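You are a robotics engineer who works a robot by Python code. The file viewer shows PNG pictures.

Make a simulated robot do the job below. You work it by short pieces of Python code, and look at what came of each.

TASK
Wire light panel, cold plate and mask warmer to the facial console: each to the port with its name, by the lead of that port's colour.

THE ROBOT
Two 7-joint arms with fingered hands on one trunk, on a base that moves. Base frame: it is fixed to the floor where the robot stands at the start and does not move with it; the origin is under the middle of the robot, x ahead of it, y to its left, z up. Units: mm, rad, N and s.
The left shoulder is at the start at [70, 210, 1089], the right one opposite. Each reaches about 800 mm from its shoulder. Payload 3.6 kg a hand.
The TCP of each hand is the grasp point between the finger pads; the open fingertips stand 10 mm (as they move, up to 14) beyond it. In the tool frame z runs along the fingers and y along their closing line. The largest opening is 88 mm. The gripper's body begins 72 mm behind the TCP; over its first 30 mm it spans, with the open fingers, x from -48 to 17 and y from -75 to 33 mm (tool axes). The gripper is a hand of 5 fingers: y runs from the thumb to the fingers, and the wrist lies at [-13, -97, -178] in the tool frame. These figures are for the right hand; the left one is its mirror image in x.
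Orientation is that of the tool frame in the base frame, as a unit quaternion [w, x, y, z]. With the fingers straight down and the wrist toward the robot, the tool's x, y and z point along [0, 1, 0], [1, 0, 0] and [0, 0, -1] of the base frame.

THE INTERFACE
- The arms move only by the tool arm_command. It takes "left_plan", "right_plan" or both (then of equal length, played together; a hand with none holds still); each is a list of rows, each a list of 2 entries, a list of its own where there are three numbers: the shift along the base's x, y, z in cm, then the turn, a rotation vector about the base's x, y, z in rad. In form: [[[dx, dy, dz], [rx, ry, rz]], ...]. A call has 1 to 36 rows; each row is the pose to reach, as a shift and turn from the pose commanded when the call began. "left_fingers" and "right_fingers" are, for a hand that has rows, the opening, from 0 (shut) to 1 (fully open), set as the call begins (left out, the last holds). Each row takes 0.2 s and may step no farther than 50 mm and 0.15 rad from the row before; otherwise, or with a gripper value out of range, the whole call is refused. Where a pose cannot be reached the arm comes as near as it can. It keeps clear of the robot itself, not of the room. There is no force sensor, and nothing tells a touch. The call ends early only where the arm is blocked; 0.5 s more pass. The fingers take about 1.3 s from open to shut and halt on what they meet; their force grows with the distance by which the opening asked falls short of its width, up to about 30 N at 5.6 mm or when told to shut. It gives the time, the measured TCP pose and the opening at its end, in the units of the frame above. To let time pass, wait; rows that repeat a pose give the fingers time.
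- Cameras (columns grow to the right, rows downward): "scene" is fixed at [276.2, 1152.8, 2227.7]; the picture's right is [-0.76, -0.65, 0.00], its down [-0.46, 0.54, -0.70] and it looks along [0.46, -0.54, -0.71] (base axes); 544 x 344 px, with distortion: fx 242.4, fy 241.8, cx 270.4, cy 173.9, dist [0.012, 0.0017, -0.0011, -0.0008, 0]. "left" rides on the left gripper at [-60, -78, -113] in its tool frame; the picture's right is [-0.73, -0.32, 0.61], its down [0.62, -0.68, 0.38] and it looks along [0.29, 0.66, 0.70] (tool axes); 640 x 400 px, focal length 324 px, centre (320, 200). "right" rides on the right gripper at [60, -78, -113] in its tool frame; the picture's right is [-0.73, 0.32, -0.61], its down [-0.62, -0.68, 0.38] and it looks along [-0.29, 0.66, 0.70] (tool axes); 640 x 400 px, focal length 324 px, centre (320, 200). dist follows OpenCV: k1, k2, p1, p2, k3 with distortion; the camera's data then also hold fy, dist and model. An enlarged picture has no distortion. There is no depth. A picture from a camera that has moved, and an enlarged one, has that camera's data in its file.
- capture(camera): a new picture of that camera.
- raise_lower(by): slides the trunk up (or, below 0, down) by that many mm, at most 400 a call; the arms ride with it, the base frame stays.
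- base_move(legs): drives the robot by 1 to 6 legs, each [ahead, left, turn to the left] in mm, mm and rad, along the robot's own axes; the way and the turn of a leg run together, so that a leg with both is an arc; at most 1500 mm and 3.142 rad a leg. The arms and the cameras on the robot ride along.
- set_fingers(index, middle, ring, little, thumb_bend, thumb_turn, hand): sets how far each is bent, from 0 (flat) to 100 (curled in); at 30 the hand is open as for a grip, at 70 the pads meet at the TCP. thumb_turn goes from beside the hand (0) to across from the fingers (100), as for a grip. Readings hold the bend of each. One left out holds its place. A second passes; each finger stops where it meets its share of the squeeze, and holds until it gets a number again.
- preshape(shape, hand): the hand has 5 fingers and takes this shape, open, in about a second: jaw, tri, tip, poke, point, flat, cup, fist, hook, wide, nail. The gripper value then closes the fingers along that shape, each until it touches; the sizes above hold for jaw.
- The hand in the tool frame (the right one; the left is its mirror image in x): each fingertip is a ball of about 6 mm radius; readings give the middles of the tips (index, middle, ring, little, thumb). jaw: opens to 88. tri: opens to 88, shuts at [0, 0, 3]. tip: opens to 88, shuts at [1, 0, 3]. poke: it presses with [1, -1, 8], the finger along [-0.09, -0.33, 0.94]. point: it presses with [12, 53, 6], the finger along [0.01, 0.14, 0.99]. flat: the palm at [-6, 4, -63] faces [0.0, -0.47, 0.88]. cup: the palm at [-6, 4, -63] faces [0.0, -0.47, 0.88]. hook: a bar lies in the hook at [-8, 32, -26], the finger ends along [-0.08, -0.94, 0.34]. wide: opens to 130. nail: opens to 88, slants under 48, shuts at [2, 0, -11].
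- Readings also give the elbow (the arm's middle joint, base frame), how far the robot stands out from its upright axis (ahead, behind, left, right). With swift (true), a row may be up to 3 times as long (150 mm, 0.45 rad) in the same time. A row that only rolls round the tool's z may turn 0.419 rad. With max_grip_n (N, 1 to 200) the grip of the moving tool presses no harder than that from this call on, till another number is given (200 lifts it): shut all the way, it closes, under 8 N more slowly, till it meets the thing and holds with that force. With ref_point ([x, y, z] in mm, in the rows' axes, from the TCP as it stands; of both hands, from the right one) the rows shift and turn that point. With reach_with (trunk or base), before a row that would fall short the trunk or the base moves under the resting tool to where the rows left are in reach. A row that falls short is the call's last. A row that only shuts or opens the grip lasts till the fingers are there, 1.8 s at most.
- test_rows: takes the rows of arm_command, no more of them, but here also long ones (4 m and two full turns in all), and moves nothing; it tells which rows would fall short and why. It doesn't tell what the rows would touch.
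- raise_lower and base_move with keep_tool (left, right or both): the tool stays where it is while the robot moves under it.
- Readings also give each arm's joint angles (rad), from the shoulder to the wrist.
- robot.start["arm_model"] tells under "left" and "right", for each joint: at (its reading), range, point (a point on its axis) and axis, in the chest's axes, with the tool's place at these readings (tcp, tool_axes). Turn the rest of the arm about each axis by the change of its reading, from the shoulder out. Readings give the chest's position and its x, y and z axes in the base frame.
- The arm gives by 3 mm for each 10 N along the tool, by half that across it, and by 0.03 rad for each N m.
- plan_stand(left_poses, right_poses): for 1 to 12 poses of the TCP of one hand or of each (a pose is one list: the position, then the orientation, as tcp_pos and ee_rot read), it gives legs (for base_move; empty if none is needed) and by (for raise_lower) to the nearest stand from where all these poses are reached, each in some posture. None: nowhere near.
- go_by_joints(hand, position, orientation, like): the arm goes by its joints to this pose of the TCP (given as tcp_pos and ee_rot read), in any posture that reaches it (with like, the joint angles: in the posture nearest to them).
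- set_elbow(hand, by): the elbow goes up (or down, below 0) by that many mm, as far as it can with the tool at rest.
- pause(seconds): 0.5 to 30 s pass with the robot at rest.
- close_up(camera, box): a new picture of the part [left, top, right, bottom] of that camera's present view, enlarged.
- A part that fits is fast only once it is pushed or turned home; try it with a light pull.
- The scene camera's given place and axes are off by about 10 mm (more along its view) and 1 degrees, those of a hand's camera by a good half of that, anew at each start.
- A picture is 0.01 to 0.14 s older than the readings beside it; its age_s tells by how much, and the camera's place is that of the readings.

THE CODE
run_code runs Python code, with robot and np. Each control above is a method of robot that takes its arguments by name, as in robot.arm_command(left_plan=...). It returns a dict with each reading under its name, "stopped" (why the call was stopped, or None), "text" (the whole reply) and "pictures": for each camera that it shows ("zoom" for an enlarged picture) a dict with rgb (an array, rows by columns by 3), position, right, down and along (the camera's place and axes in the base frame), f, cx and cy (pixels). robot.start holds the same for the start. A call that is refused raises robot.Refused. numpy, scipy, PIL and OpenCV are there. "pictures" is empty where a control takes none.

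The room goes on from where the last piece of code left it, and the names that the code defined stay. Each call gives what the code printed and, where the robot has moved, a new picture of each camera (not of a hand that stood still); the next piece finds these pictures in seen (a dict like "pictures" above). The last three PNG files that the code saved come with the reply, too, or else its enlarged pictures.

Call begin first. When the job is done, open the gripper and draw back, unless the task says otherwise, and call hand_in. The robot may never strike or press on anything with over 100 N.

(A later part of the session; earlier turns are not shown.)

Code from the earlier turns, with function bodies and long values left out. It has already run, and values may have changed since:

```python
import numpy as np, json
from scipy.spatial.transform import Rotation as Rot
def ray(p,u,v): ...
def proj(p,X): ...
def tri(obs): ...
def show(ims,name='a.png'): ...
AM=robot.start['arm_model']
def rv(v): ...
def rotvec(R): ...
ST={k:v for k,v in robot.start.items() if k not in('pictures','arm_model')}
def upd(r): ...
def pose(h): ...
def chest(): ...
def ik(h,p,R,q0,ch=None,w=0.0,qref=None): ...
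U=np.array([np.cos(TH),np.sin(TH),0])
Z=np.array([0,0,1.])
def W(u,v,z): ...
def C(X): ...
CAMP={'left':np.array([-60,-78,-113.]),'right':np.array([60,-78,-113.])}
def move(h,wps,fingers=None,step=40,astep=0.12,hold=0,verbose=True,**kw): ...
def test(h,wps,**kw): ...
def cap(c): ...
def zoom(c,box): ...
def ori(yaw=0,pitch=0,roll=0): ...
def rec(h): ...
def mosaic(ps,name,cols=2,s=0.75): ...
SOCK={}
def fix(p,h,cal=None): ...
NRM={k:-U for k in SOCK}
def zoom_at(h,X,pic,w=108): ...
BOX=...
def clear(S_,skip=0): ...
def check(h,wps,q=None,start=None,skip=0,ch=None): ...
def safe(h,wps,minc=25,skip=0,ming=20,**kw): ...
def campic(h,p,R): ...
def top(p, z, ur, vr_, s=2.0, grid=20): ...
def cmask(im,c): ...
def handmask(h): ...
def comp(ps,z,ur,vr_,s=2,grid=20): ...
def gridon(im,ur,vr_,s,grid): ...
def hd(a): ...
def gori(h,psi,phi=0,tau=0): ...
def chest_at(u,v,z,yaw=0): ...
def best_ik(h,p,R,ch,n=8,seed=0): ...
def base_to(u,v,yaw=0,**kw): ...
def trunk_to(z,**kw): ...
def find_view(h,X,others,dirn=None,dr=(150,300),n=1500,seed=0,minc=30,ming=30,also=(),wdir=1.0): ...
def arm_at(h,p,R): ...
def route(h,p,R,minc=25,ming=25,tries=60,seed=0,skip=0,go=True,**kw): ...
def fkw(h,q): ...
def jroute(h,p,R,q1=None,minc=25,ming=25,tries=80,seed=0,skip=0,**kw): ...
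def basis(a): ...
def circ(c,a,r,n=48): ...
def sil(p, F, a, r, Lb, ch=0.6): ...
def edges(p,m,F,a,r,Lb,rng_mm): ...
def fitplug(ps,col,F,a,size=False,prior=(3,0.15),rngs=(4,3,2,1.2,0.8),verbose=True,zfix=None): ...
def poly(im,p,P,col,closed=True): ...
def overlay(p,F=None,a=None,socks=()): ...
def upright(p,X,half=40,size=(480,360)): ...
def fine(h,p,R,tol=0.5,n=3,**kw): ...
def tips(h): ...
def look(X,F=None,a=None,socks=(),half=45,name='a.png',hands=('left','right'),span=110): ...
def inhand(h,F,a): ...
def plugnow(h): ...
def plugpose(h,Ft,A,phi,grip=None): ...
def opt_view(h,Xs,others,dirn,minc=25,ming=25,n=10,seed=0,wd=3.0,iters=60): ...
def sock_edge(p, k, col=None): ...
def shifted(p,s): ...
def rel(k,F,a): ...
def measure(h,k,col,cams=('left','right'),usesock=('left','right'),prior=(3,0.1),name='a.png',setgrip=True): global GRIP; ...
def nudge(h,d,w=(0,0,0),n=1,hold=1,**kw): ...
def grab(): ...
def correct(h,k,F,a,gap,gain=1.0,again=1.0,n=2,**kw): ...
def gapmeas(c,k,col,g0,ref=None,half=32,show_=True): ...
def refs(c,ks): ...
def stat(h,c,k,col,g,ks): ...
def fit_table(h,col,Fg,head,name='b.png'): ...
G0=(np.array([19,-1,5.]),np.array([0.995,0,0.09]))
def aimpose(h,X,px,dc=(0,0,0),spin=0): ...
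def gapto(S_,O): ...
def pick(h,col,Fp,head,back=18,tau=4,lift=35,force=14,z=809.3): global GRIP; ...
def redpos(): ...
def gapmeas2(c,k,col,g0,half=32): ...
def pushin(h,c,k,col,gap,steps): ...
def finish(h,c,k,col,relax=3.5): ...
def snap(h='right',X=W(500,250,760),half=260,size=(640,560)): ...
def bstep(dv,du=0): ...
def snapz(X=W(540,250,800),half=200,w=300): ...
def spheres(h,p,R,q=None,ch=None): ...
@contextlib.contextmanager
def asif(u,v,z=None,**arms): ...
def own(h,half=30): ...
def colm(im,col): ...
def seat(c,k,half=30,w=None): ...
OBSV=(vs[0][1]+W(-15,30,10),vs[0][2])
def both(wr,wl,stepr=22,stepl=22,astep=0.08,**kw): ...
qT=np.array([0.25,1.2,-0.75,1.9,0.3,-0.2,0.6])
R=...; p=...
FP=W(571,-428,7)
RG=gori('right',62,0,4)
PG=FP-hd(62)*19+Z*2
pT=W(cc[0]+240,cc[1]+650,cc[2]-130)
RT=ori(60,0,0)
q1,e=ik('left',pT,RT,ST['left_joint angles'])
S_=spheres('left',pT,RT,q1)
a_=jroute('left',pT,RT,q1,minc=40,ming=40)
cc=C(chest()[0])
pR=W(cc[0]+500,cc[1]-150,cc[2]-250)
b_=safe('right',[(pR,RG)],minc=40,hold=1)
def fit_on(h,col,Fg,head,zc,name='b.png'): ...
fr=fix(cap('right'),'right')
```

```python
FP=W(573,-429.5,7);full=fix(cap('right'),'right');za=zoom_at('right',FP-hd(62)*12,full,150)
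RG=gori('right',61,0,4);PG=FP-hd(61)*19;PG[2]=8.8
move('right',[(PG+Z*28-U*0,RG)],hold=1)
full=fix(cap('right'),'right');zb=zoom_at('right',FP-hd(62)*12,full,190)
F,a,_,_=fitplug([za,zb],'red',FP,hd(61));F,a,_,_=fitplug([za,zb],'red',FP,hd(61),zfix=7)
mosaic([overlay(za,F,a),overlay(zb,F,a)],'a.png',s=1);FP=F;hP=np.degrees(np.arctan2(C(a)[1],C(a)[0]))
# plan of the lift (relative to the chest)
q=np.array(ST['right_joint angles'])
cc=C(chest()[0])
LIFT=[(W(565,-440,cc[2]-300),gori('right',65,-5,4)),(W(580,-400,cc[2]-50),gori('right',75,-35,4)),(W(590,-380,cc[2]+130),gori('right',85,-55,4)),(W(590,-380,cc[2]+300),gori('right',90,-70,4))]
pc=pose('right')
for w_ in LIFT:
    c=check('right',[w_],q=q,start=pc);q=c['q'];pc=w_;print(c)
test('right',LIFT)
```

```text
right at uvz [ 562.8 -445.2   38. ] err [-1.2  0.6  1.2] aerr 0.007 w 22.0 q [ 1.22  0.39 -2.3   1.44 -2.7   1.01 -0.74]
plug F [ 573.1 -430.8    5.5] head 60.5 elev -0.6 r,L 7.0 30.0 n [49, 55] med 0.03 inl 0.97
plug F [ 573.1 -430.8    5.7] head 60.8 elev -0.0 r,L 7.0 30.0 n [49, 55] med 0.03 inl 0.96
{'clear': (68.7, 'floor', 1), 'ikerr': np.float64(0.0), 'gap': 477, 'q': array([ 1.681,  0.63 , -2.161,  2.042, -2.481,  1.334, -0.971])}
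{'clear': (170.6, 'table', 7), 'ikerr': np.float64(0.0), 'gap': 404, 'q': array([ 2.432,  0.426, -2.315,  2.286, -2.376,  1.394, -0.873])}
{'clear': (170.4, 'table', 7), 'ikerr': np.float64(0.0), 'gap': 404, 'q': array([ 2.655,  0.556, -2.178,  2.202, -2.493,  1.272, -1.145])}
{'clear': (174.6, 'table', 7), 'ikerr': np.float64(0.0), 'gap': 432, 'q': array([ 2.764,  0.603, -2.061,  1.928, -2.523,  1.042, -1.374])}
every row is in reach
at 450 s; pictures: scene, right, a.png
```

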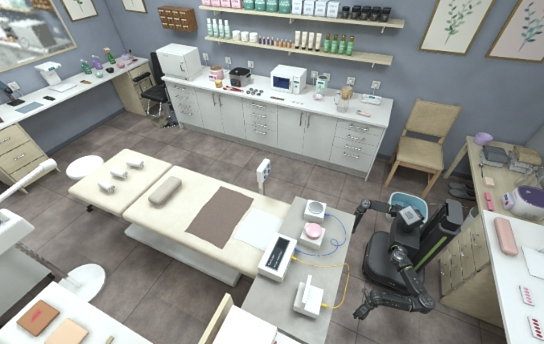

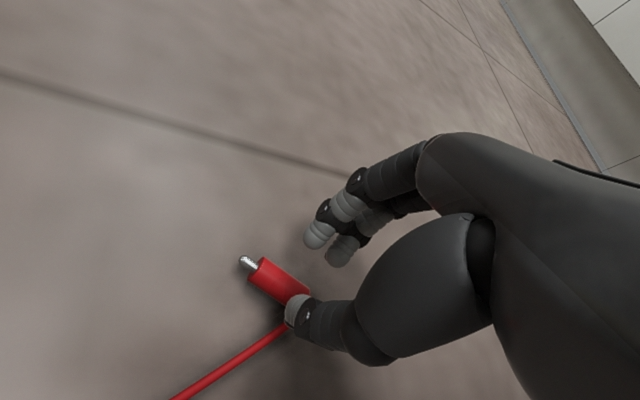

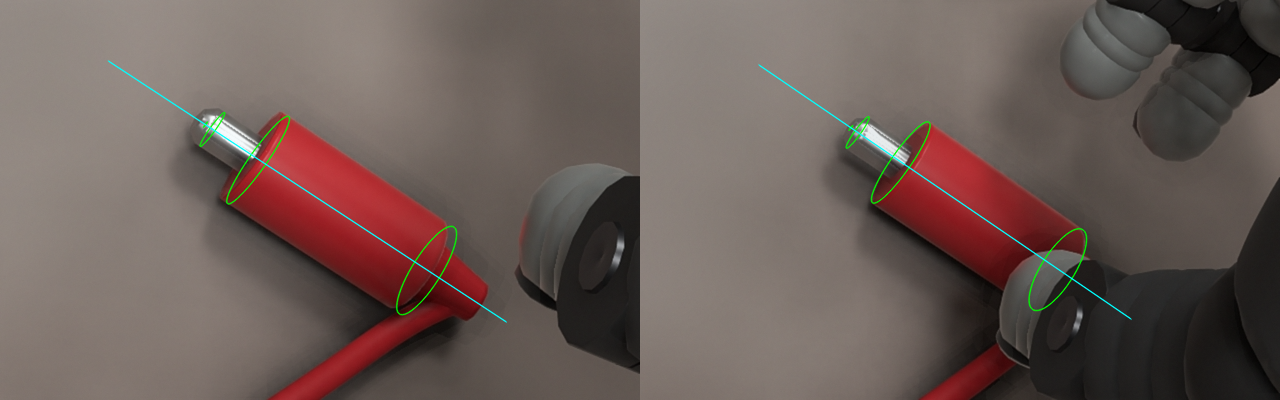

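```python
LAY=(120,380,1350)
HI=[(W(590,284,1650),gori('right',90,-70,4)),(W(585,500,1640),gori('right',90,-70,4))]
LAYW=[(W(585,500,1575),gori('right',90,-66,4)),(W(585,440,1480),gori('right',90,-58,4)),(W(580,310,1320),gori('right',88,-42,4)),(W(575,170,1140),gori('right',75,-15,4)),(W(570,90,980),gori('right',50,10,4)),(W(572,150,880),gori('right',15,25,4))]
k='dWARM';A=-NRM[k];PHI=28
with asif(*LAY) as d:
    q,e=ik('right',*HI[0],[2.7,0.6,-2.06,1.93,-2.5,1.04,-1.37]);print(q.round(2),e);pc=HI[0];oth=[]
    pre=plugpose('right',SOCK[k]-A*55,A,PHI,G0);fin=plugpose('right',SOCK[k],A,PHI,G0)
    for w_ in HI[1:]+LAYW+[pre,fin]:
        c=check('right',[w_],q=q,start=pc,skip=4);q=c['q'];pc=w_;print(C(w_[0]).round(0),c);oth.append(spheres('right',*w_,q))
    cabH=np.array([[*W(585,v_,z_),60] for v_ in (200,320,440) for z_ in range(850,1600,100)])
    rng=np.random.default_rng(0);O=np.vstack(oth+[cabH]);best=[];rg=np.array(AM['left']['range']);qc=np.array(ST['left_joint angles']);cz=chest()[0][2]
    for it in range(6000):
        cp=W(rng.uniform(300,450),rng.uniform(680,900),rng.uniform(1120,1350));dv=W(585,380,820)-cp;dv/=np.linalg.norm(dv)
        _,dt=ray(campic('left',np.zeros(3),np.eye(3)),rng.uniform(470,540),rng.uniform(130,270));R=rv(dv*rng.uniform(-np.pi,np.pi))@Rot.align_vectors([dv],[dt])[0].as_matrix();p=cp-R@CAMP['left']
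        S_=spheres('left',p,R);cS=C(S_[:,:3])
        if (cS[:,0]+S_[:,3]).max()>455 or (S_[:,2]-S_[:,3]).min()<cz-260 or gapto(S_,O)<40: continue
        if np.linalg.norm(S_[6,:3]-(chest()[0]+chest()[1]@np.array(AM['left']['point'][1])))<235: continue
        q,e=ik('left',p,R,qc)
        if e>0.5 or np.min(np.minimum(q-rg[:,0],rg[:,1]-q))<0.12: continue
        best.append((np.linalg.norm(q-qc)*0.3+np.linalg.norm(W(585,380,820)-cp)/200,p,R,cp,q))
        if len(best)>25: break
    best.sort(key=lambda b:b[0])
    for b in best[:4]: print(round(b[0],2),C(b[1]).round(0),C(b[3]).round(0),b[4].round(2))
    dd=d.copy();othW=oth[-2:]
```

```text
[ 2.77  0.7  -1.88  2.09 -2.43  1.21 -1.48] 0.0011682808266612566
[ 585.  500. 1640.] {'clear': (483.1, 'part', 4), 'ikerr': np.float64(0.0), 'gap': 299, 'q': array([ 2.709,  0.008, -1.794,  1.64 , -2.332,  1.394, -1.332])}
[ 585.  500. 1575.] {'clear': (462.2, 'part', 10), 'ikerr': np.float64(0.0), 'gap': 269, 'q': array([ 2.757, -0.031, -1.901,  1.776, -2.258,  1.394, -1.141])}
[ 585.  440. 1480.] {'clear': (466.2, 'part', 10), 'ikerr': np.float64(0.0), 'gap': 270, 'q': array([ 2.757,  0.075, -2.022,  2.1  , -2.256,  1.394, -0.914])}
[ 580.  310. 1320.] {'clear': (406.8, 'lpanel', 7), 'ikerr': np.float64(4.6), 'gap': 287, 'q': array([ 2.77 ,  0.128, -2.455,  2.493, -2.451,  1.226, -0.486])}
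[ 575.  170. 1140.] {'clear': (271.2, 'pot', 9), 'ikerr': np.float64(13.5), 'gap': 373, 'q': array([ 2.184,  0.82 , -2.546,  2.463, -2.654,  1.273, -0.924])}
[570.  90. 980.] {'clear': (139.6, 'pot', 10), 'ikerr': np.float64(0.0), 'gap': 495, 'q': array([ 1.817,  0.888, -2.545,  2.024, -2.382,  0.972, -0.89 ])}
[572. 150. 880.] {'clear': (70.7, 'warmer', 10), 'ikerr': np.float64(0.0), 'gap': 496, 'q': array([ 1.473,  0.643, -2.382,  1.663, -2.027,  0.865, -0.476])}
[576. 178. 842.] {'clear': (52.2, 'pot', 7), 'ikerr': np.float64(0.0), 'gap': 488, 'q': array([ 1.334,  0.556, -2.309,  1.526, -2.001,  0.841, -0.247])}
[631. 179. 842.] {'clear': (8.2, 'warmer', 10), 'ikerr': np.float64(0.0), 'gap': 480, 'q': array([ 1.301,  0.473, -2.242,  1.272, -1.816,  0.837, -0.489])}
3.38 [ 370.  707. 1120.] [ 382.  761. 1259.] [ 1.59  2.16 -1.9   2.29  1.95 -1.02  0.93]
3.59 [ 408.  716. 1186.] [ 429.  764. 1326.] [ 1.49  2.09 -1.52  2.35  1.9  -1.18  1.57]
3.65 [ 374.  737. 1163.] [ 327.  754. 1304.] [ 1.78  2.32 -1.8   2.34  1.91 -1.09  0.36]
3.66 [ 367.  731. 1166.] [ 404.  809. 1289.] [ 1.48  2.19 -1.64  2.28  2.05 -1.25  1.58]
at 450 s; pictures: none, as the robot has not moved
```

```python
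b=best[2];r=jroute('left',b[1]-dd,b[2],b[4],minc=40,ming=40);print(C(ST['left_elbow']))
LAY=(70,380,1350)
RG=gori('right',hP,0,4);PG=FP-hd(hP)*18.5+hd(hP-90)*0.8;PG[2]=8.0
move('right',[(PG+Z*12,RG)],hold=2,fingers=0.22);move('right',[(PG,RG)],step=6,hold=1);print(tips('right')[[0,1,4]])
nudge('right',[0,0,0],hold=7,right_fingers=0.0,max_grip_n=14);print('w',ST['right_width'],np.array(ST['right_fingertips'])[[0,1,4]])
GRIP=(np.array([18.5,-2,4.]),np.array([0.997,-0.04,0.06]));z1=own('right');F,a=plugnow('right');i1=overlay(z1,F,a)
nudge('right',[0,0,0],hold=1,max_grip_n=8)
nudge('right',Z*30,n=4);z2=own('right');F,a=plugnow('right');print('w',ST['right_width'])
mosaic([i1,overlay(z2,F,a)],'a.png',s=1)
```

```text
jroute 0 (128.1, 'table', 10) 467
left at uvz [314.1  73.5 374.3] err [1.6 0.9 0.3] aerr 0.004 w 22.8 q [ 1.7   2.31 -1.77  2.35  1.93 -1.03  0.34]
[-56.296 167.194 531.5  ]
right at uvz [ 566.  -447.1   19.5] err [ 1.1  0.6 -0.5] aerr 0.007 w 20.5 q [ 1.17  0.34 -2.31  1.34 -2.7   0.97 -0.72]
right at uvz [ 562.4 -448.3    9.9] err [-2.  -1.5  1.9] aerr 0.005 w 21.7 q [ 1.15  0.33 -2.31  1.3  -2.71  0.94 -0.72]
[[ 580.2 -449.8    7.2]
 [ 571.9 -462.4    6.5]
 [ 548.3 -440.2    7.9]]
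w 10.1 [[  7.2  10.6   3.1]
 [ -7.1  10.1   2.7]
 [ -0.3 -11.2   2. ]]
w 9.1
at 459 s; pictures: scene, right, left, a.png
```

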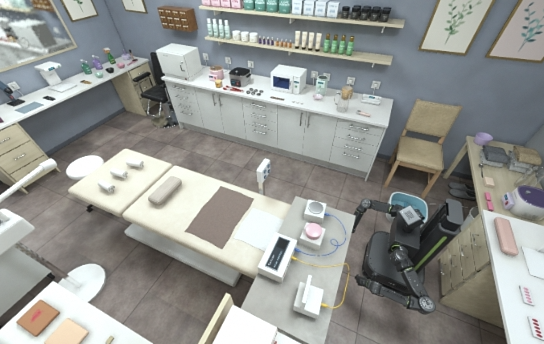

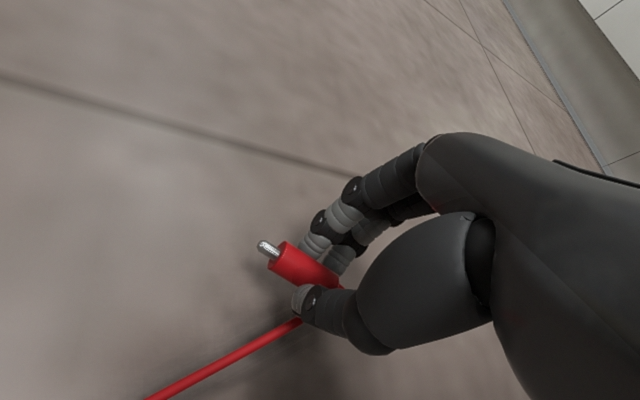

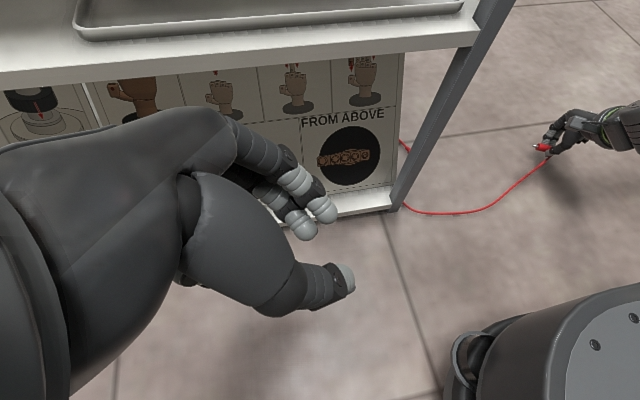

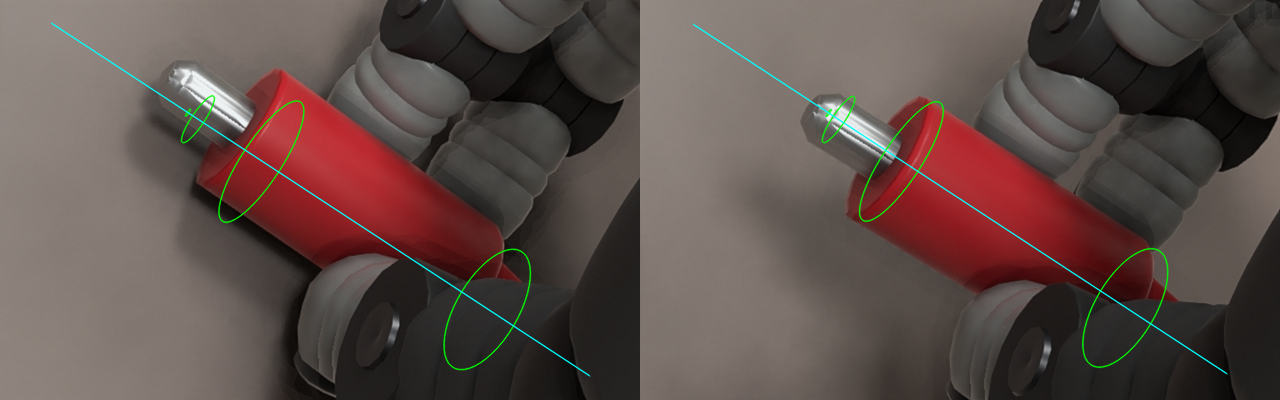

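```python
nudge('right',-Z*30,n=4)
nudge('right',[0,0,0],hold=2,right_fingers=0.21)
nudge('right',hd(hP)*3.2,n=2,hold=1);print(tips('right')[[0,1,4]])
nudge('right',[0,0,0],hold=6,right_fingers=0.0,max_grip_n=13);z1=own('right');F,a=plugnow('right');i1=overlay(z1,F,a);print('w',ST['right_width'],np.array(ST['right_fingertips'])[[0,1,4]])
nudge('right',[0,0,0],hold=1,max_grip_n=8)
nudge('right',Z*30,n=4);z2=own('right');F,a=plugnow('right');print('w',ST['right_width'])
mosaic([i1,overlay(z2,F,a)],'a.png',s=1)
```

```text
[[ 583.3 -447.3    7.1]
 [ 575.9 -459.8    6.3]
 [ 551.6 -438.5    6.8]]
w 10.2 [[ 7.6 11.7  2.6]
 [-7.6 12.   3.4]
 [-0.2 -9.1  2.2]]
w 9.4
at 466 s; pictures: scene, a.png
```

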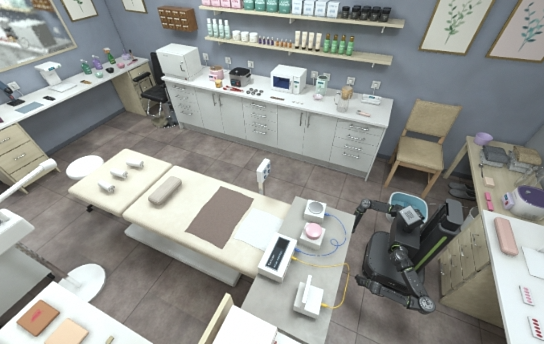

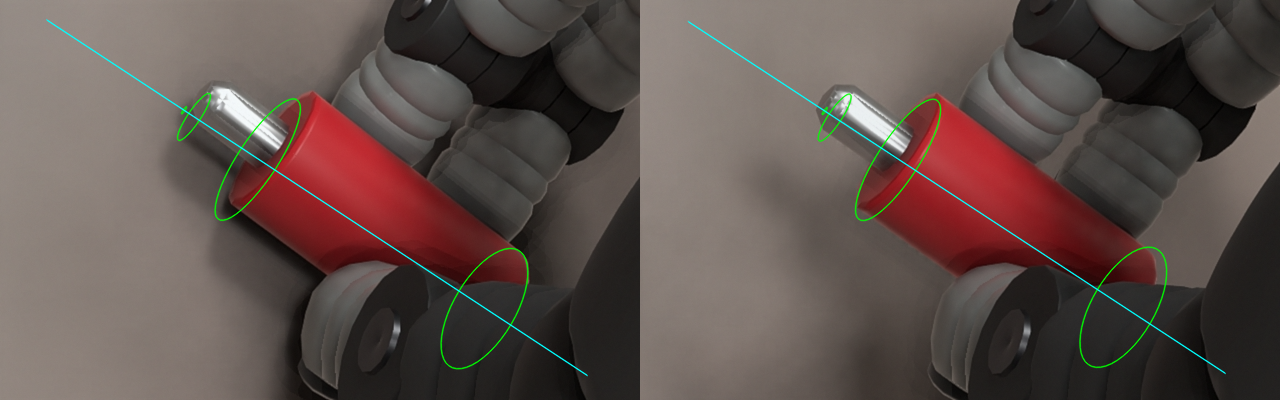

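```python
GRIP=(np.array([18,-0.5,4.]),np.array([0.998,0.0,0.06]))
ims=[];vw=[]
move('right',LIFT[:2],step=35,astep=0.1);ims.append(own('right')['rgb']);vw.append(cap('left')['rgb'][0:300,340:640])
move('right',LIFT[2:],step=30,astep=0.1);ims.append(own('right')['rgb']);vw.append(cap('left')['rgb'][0:300,340:640])
print(ST['time_s'])
mosaic(ims,'b.png',cols=2,s=0.6);mosaic(vw,'a.png',s=1.5)
```

```text
right at uvz [ 582.  -398.7  508.7] err [ 1.5  1.8 -2. ] aerr 0.004 w 9.8 q [ 2.52  0.34 -2.41  2.29 -2.35  1.31 -0.78]
right at uvz [ 589.9 -379.9  861.8] err [-0.1  0.1  1.1] aerr 0.008 w 9.8 q [ 2.68  0.65 -1.95  1.94 -2.54  1.09 -1.45]
474.2
at 475 s; pictures: scene, right, b.png, a.png
```

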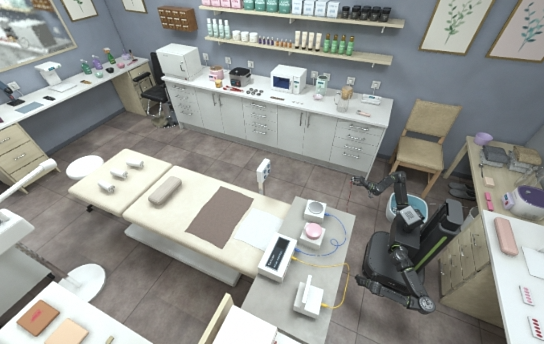

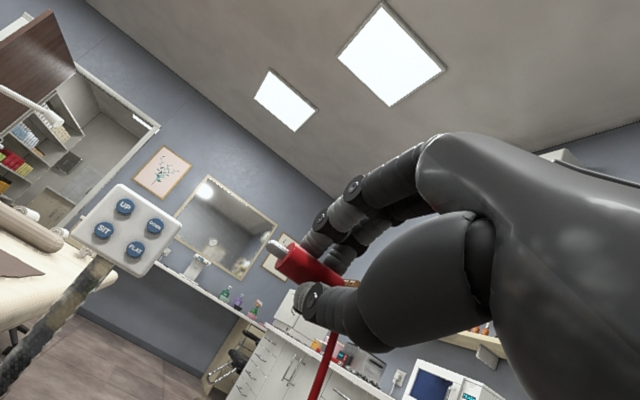

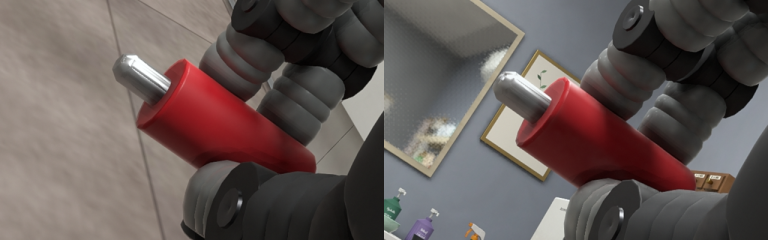

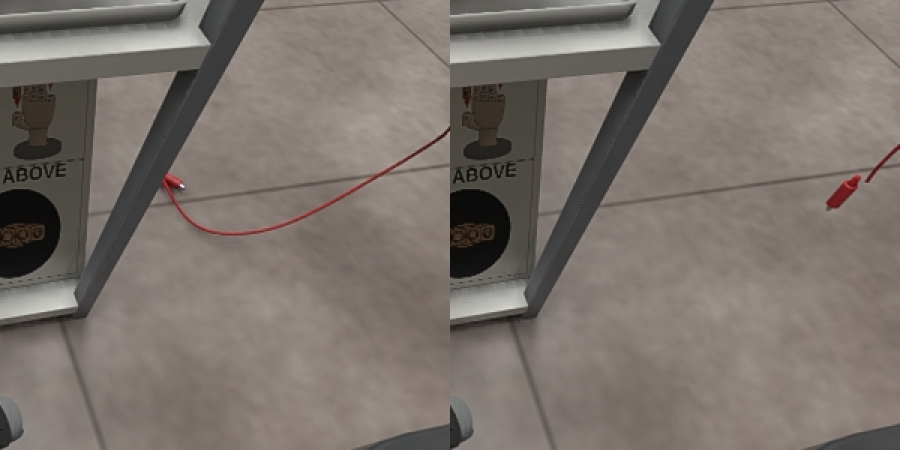

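```python
fl=fix(cap('left'),'left');z=zoom('left',[480,20,640,200]);show(z['rgb'],'a.png');print(ST['time_s'])
```

```text
474.2
at 479 s; pictures: a.png
```

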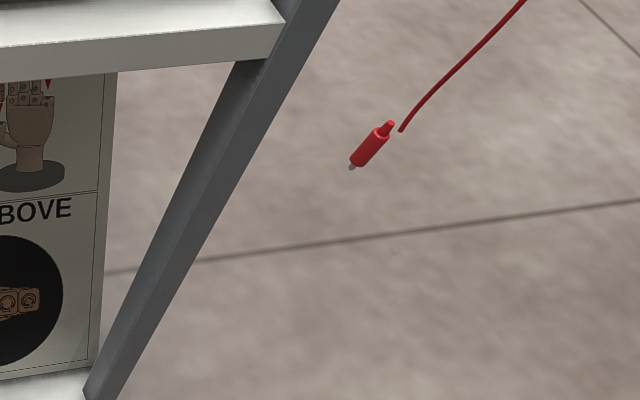

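```python
ims=[]
trunk_to(955);trunk_to(1352);ims.append(own('right')['rgb'])
zA=zoom('scene',[290,100,430,260])
w_=ST['right_width']
if w_>5:
    base_to(70,380);ims.append(own('right')['rgb'])
fl=fix(cap('left'),'left');zB=zoom('scene',[270,150,410,320])
print(ST['time_s'],ST['right_width'])
mosaic(ims,'b.png',cols=2,s=0.6);mosaic([zA,zB],'a.png',s=1)
```

```text
chest z 953.2 L [314.  73. 766.] R [ 589. -380. 1255.]
chest z 1353.6 L [ 314.   74. 1165.] R [ 590. -379. 1652.]
base [ 72.3 375.    0. ] -0.3 L [ 334.  734. 1166.] R [ 605.  276. 1653.]
498.7 8.3
at 499 s; pictures: scene, right, left, b.png, a.png
```

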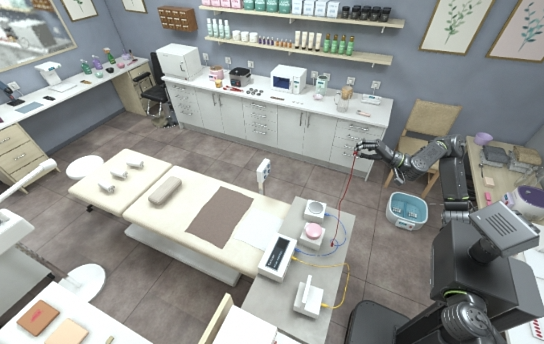

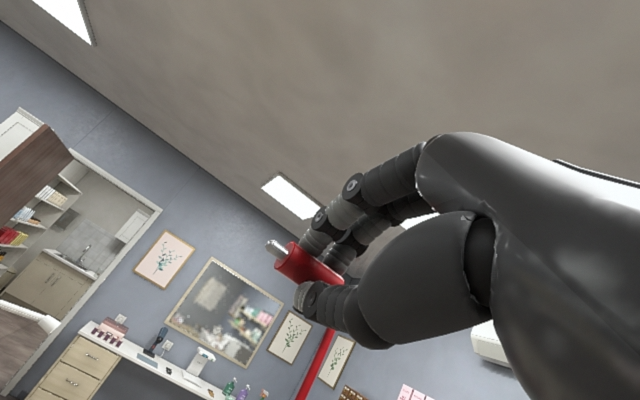

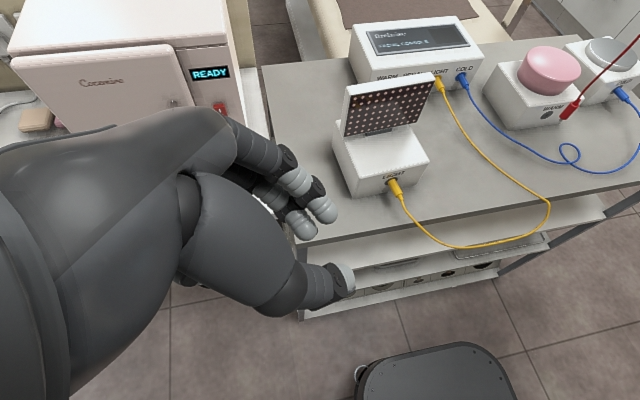

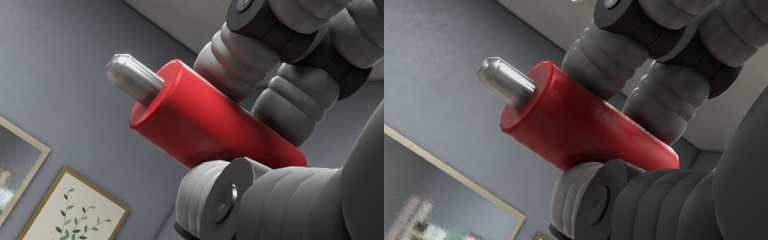

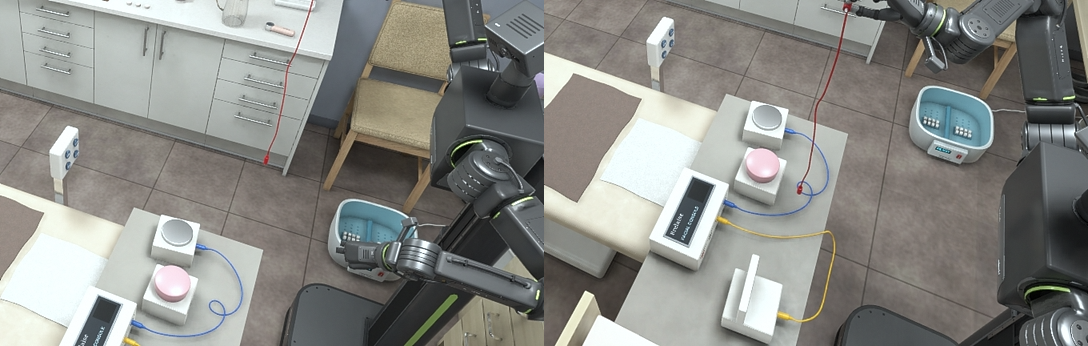

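```python
Q,e=tri([(fl,563,119),(zB,257,192)]);p,R=pose('right');off=C(Q-p);print('Q',C(Q),e,off)
ov=np.clip(off[1],-50,10);ou=np.clip(off[0],-25,25);oz=np.clip(off[2],-800,-720)
pt=W(600-ou,435-ov,860-oz)
def smooth(h,pt,Rt,n):
    p,R=pose(h);w=rotvec(Rt@R.T);s=np.linspace(0,1,n+1)[1:];s=s-np.sin(2*np.pi*s)/(2*np.pi)
    return [[((pt-p)*x/10).tolist(),(w*x).tolist()] for x in s]
rows=smooth('right',pt,R,17)
last=np.array(rows[-1][0])
for dz in (15,30,45,58,68): rows.append([(last-np.array([0,0,dz/10])).tolist(),rows[16][1]])
r=upd(robot.arm_command(right_plan=rows));print(C(pose('right')[0]),ST['right_width'],ST['time_s'],[l for l in r['text'].split('\n') if 'short' in l])
fl=fix(cap('left'),'left');z=zoom_at('left',W(600,420,830),fl,200);show(z['rgb'],'a.png');show(own('right')['rgb'],'b.png')
```

```text
Q [557.209 257.28  936.34 ] [17.0, 17.0] [ -47.509  -18.417 -716.56 ]
[ 624.452  457.709 1513.2  ] 8.9 509.1 []
at 509 s; pictures: scene, right, a.png, b.png
```

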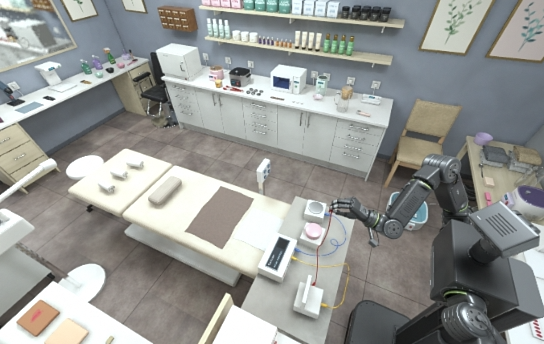

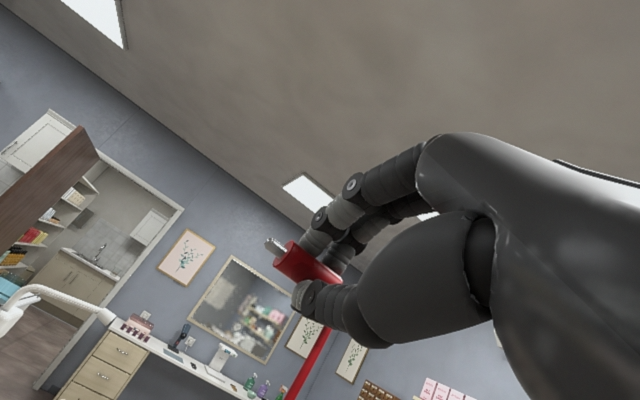

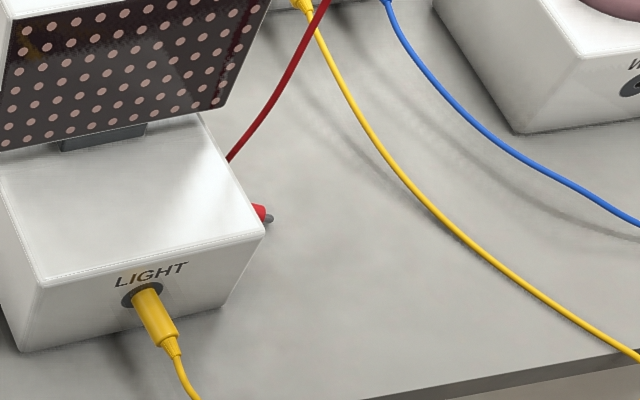

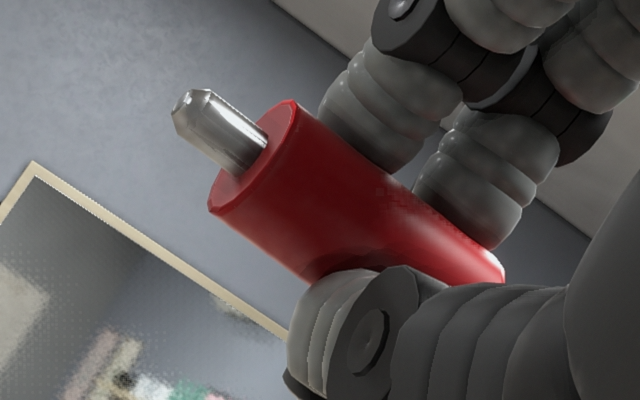

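```python
vw=[]
def qview(): 
    f=fix(cap('left'),'left');return zoom_at('left',W(600,380,810),f,200)['rgb']
move('right',[(W(615,330,1500),gori('right',90,-60,4)),(W(605,210,1420),gori('right',88,-50,4))],step=25,astep=0.08);vw.append(qview())
move('right',[(W(600,120,1270),gori('right',82,-32,4)),(W(595,70,1100),gori('right',70,-10,4)),(W(580,70,970),gori('right',50,10,4))],step=30,astep=0.1);vw.append(qview())
print(ST['time_s']);mosaic(vw,'a.png',s=1);show(own('right')['rgb'],'b.png')
```

```text
right at uvz [ 604.1  208.  1418.6] err [-0.3 -2.1 -1.4] aerr 0.004 w 9.4 q [ 2.53  0.92 -2.22  2.35 -2.68  1.16 -1.3 ]
right at uvz [579.6  69.3 971.6] err [-0.2 -0.8  1.6] aerr 0.004 w 9.5 q [ 1.51  0.96 -2.13  1.78 -2.32  1.01 -1.22]
516.7
at 517 s; pictures: scene, right, a.png, b.png
```

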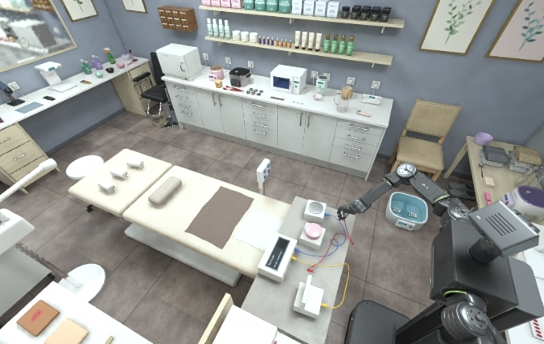

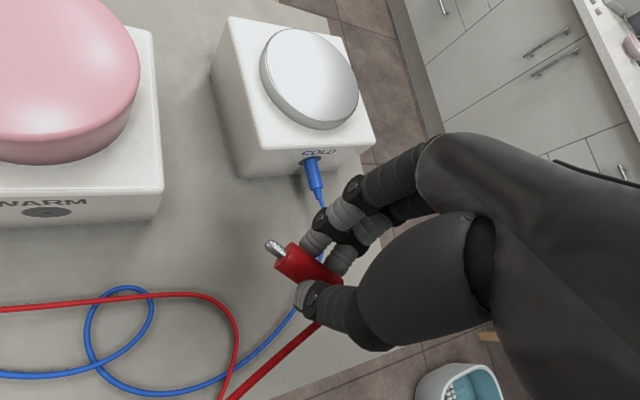

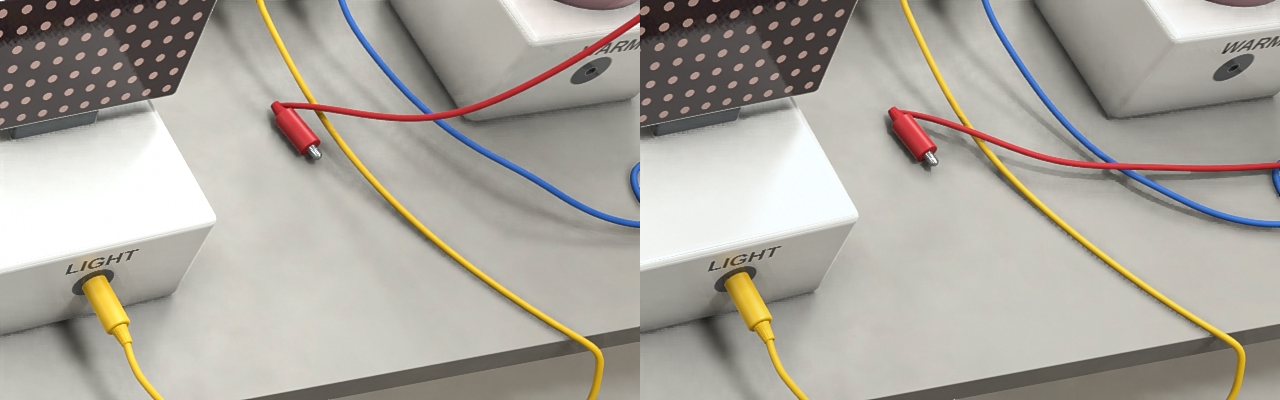

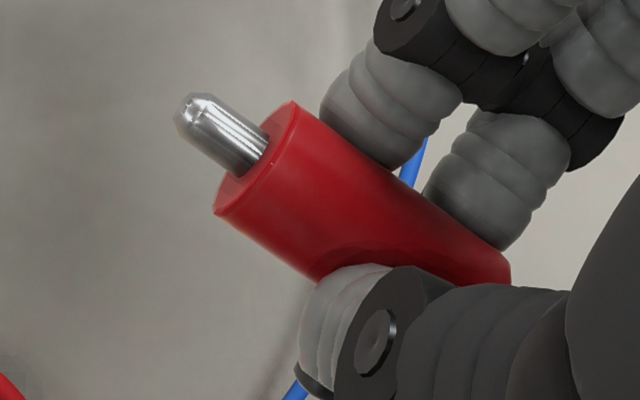

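```python
pre=plugpose('right',SOCK[k]-A*52,A,PHI);fin=plugpose('right',SOCK[k],A,PHI);way=(W(582,150,890),gori('right',15,25,4))
c=check('right',[way,pre],skip=4);print(c);qpre=c['q'];qfin,e=ik('right',*fin,qpre);print(qfin,e)
oth=[spheres('right',*pre,qpre),spheres('right',*fin,qfin),arm_at('right',*way)]
pv,Rv=OBSV[0]+(SOCK['dWARM']-SOCK['dCOLD'])+W(0,5,0),OBSV[1]
qv,e=ik('left',pv,Rv,[0.84,0.47,-1.58,1.64,-0.6,-0.2,0.8]);S_=spheres('left',pv,Rv,qv);print(qv.round(2),e,clear(S_),gapto(S_,np.vstack(oth)),C(pv+Rv@CAMP['left']),proj(campic('left',pv,Rv),SOCK[k]))
```

```text
{'clear': (46.8, 'pot', 7), 'ikerr': np.float64(0.0), 'gap': 479, 'q': array([ 1.135,  0.539, -1.941,  1.259, -1.971,  1.003, -0.593])}
[ 1.112  0.398 -1.872  0.934 -1.848  1.002 -0.825] 1.9450656323452087e-05
[ 0.57  0.39 -1.2   1.4  -0.77  0.09  0.6 ] 0.0002139074855955132 (77.1, 'lpanel', 6) 49.9 [488.206 402.207 941.539] [466.94  200.817]
at 517 s; pictures: none, as the robot has not moved
```

```python
r=jroute('left',pv,Rv,qv,minc=30,ming=30,tries=80)
if r:
    move('right',[way,pre],step=20,astep=0.08,hold=1)
    nudge('right',[0,0,0],hold=2,max_grip_n=15)
    SHIFT={'left':np.zeros(3),'right':np.zeros(3)}
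    F,a,ps=measure('right',k,'red',prior=(3,0.1));print(np.array(ST['right_fingertips'])[[0,1,4]],ST['right_width'])
```

```text
jroute 1 (30.0, 'lpanel', 3) 148
left at uvz [598.3 299.6 950.8] err [ 0.4 -1.3 -0.3] aerr 0.002 w 22.8 q [ 0.56  0.38 -1.18  1.42 -0.93  0.09  0.74]
right at uvz [581.2 178.7 842.2] err [0.8 0.4 0.2] aerr 0.007 w 9.4 q [ 1.14  0.54 -1.94  1.27 -1.98  1.01 -0.59]
left socket shift [0.88 0.34 0.62] q 1.0
right socket shift [-1.64 -0.29 -0.13] q 0.99
plug F [597.8 183.7 836.1] head 2.6 elev -1.1 r,L 7.0 30.0 n [37, 45] med 0.06 inl 0.79
gap 52.6 face lat 3.07 up -3.53 | tip lat 3.32 up -3.70 | yaw 1.6 elev -1.1
in hand F [16.4 -1.   8.4] a [ 0.996 -0.011  0.087]
[[ 7.7  9.4  3.4]
 [-8.5 11.4  3.1]
 [ 0.2 -9.   2.2]] 8.6
at 528 s; pictures: scene, right, left, a.png
```

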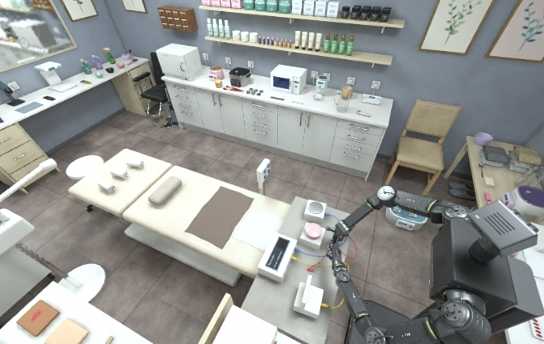

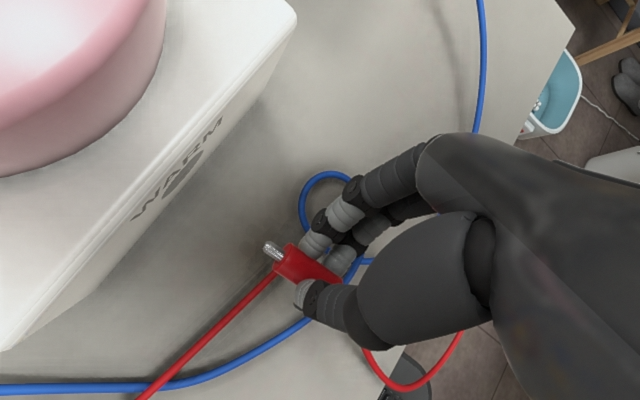

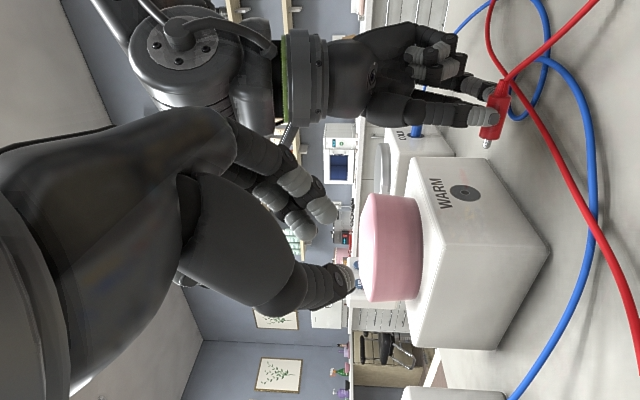

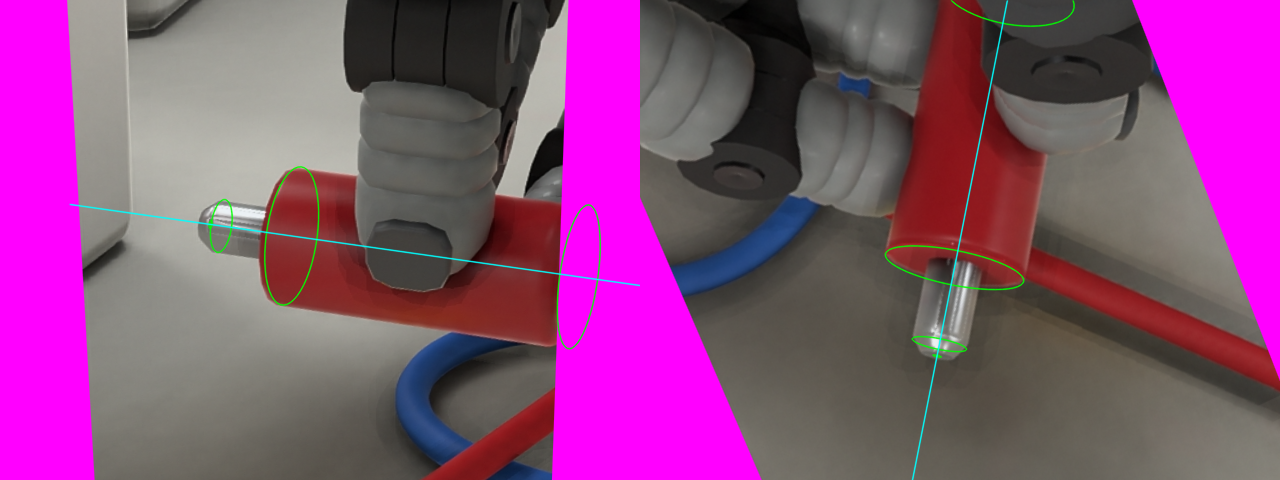

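```python
correct('right',k,F,a,16,again=0.8)
F,a,ps=measure('right',k,'red',usesock=('left',),prior=(3,0.08),name='b.png')
l_=np.cross(Z,A);t=F+a*9-SOCK[k];gap=-(F-SOCK[k])@A;lat,up_=t@l_,t[2]
if max(abs(lat),abs(up_))<2.5 and np.linalg.norm(np.cross(a,A))<0.09 and ST['right_width']>5:
    p0,R0=pose('right');nudge('right',-l_*lat*0.7-Z*up_*0.9+A*3,n=1,hold=0)
    print(pushin('right','left',k,'red',gap-3,[gap-8,4,3,2,2,2]))
```

```text
left socket shift [0.9  0.38 0.57] q 0.93
plug F [635.1 182.2 839.7] head 0.5 elev -0.6 r,L 7.0 30.0 n [52, 36] med 0.07 inl 0.83
gap 15.3 face lat 0.87 up 0.04 | tip lat 0.80 up -0.05 | yaw -0.5 elev -0.6
in hand F [15.3 -0.2  8.2] a [0.996 0.    0.085]
step 7.344737630929018 tcp 7.9 gap 7.2 (raw 6.6) off 0.02 tilt -0.5 | socket moved along 0.6 across -2.5 q 0.82
step 4 tcp 10.2 gap 5.5 (raw 4.9) off 0.28 tilt -2.2 | socket moved along 0.5 across -2.5 q 0.78
step 3 tcp 12.0 gap 4.7 (raw 4.1) off 0.22 tilt -2.0 | socket moved along 0.6 across -2.5 q 0.79
step 2 tcp 12.4 gap 4.3 (raw 5.7) off 0.34 tilt -3.0 | socket moved along -1.4 across -0.9 q 0.79
step 2 tcp 18.7 gap 3.6 (raw 5.0) off 0.75 tilt -8.2 | socket moved along -1.4 across -0.9 q 0.67
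step 2 tcp 19.1 gap 3.7 (raw 5.1) off 0.74 tilt -8.2 | socket moved along -1.4 across -0.8 q 0.67
(np.float64(5.098956182630368), np.float64(-1.4355500841096827))
at 535 s; pictures: scene, right, b.png, a.png
```

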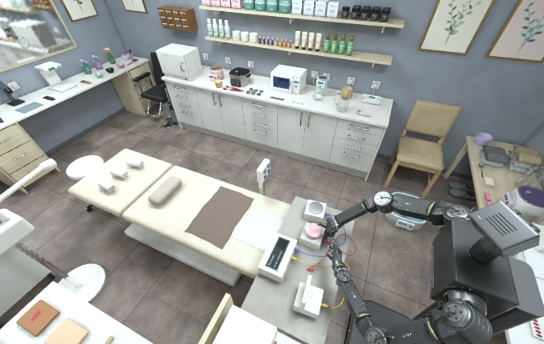

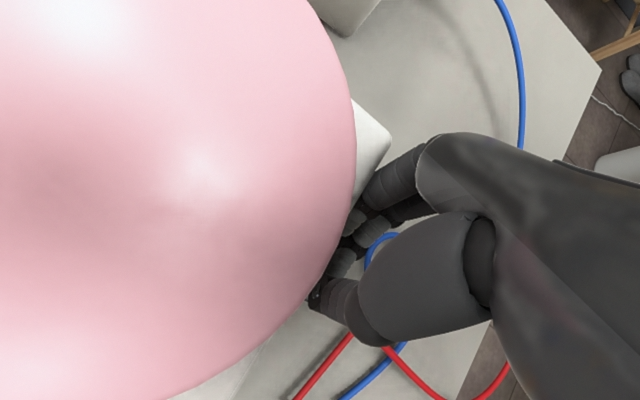

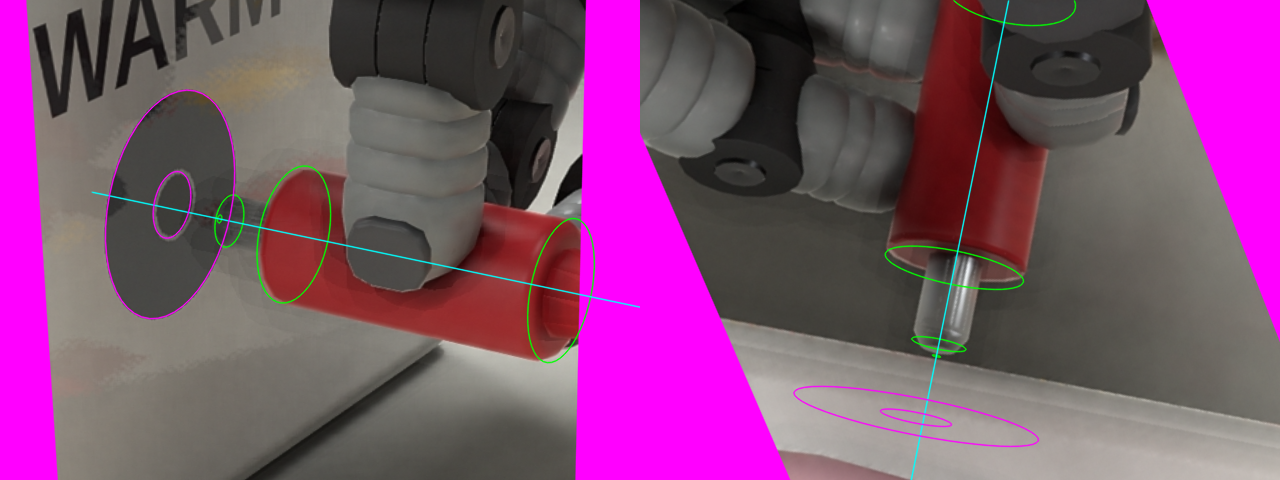

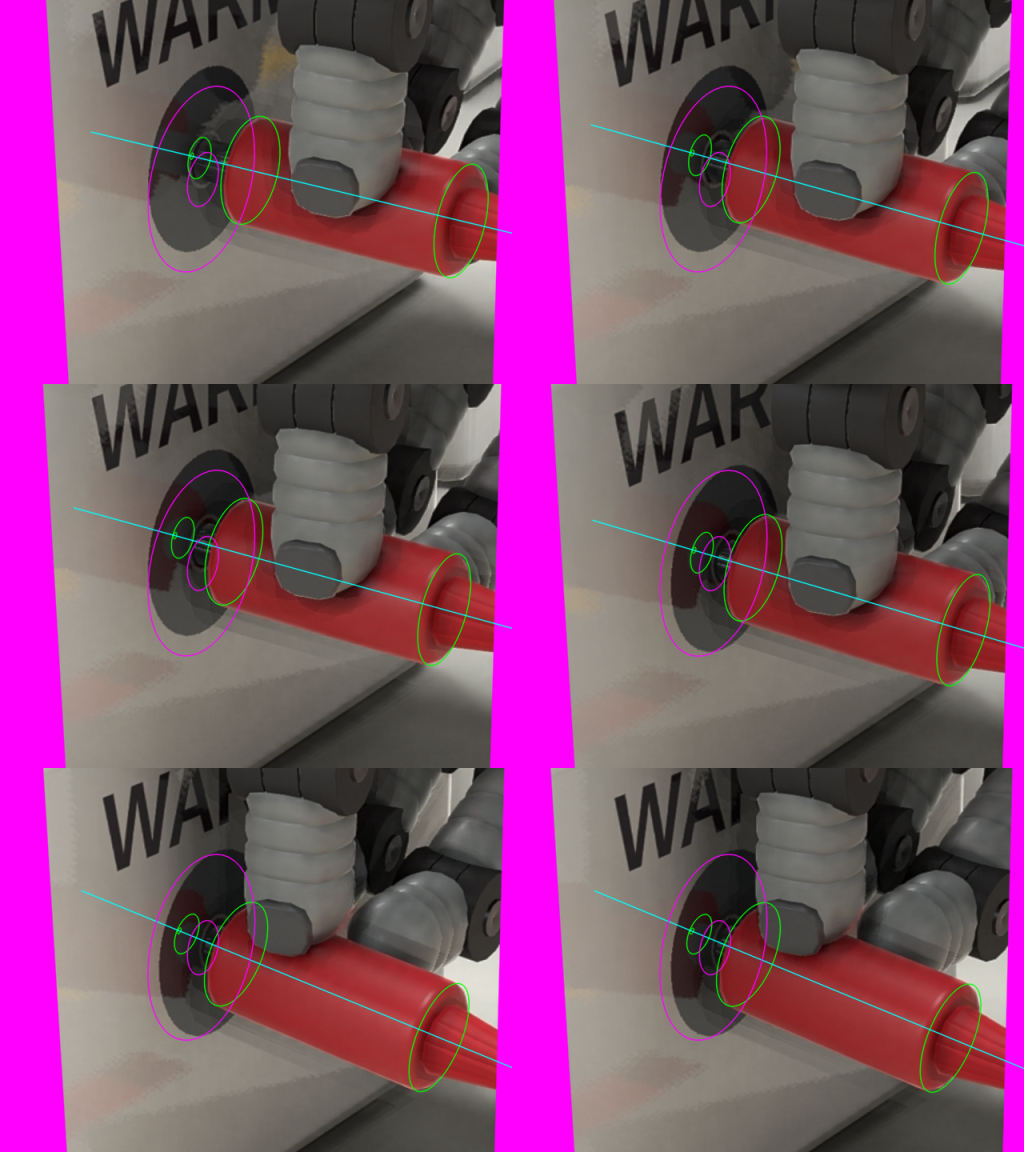

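```python
print(ST['right_width'],np.array(ST['right_fingertips'])[[0,1,4]],C(pose('right')[0]))
p,R=pose('right')
nudge('right',-A*4-R[:,2]*2,n=2,hold=3,right_fingers=0.25)
p,R=pose('right');print(C(p),tips('right')[[0,1,4]])
full=fix(cap('left'),'left');z=zoom_at('left',SOCK[k]-A*18,full,130);s,q=sock_edge(z,k);SHIFT['left']=s;z=shifted(z,s);print(s,q)
F,a,_,_=fitplug([z],'red',SOCK[k]-A*3.7,A+Z*0.14,prior=(0.7,0.04));rel(k,F,a)
show(overlay(upright(z,SOCK[k]-A*18,42,(800,600)),F,a,[k]),'a.png')
```

```text
8.9 [[ 5.4  6.8  2.2]
 [-8.6  8.7  1.8]
 [-1.1 -5.1  0.6]] [638.428 175.941 846.8  ]
[637.316 177.508 847.2  ] [[644.9 161.6 836.5]
 [630.8 164.7 835.8]
 [637.9 195.2 852.8]]
[-0.086  0.184 -0.485] 0.4583333333333333
plug F [646.9 181.3 839.1] head -0.6 elev 5.4 r,L 7.0 30.0 n [56] med 0.04 inl 0.91
gap 3.5 face lat -0.23 up -0.58 | tip lat -0.48 up 0.26 | yaw -1.6 elev 5.4
at 536 s; pictures: scene, right, a.png
```

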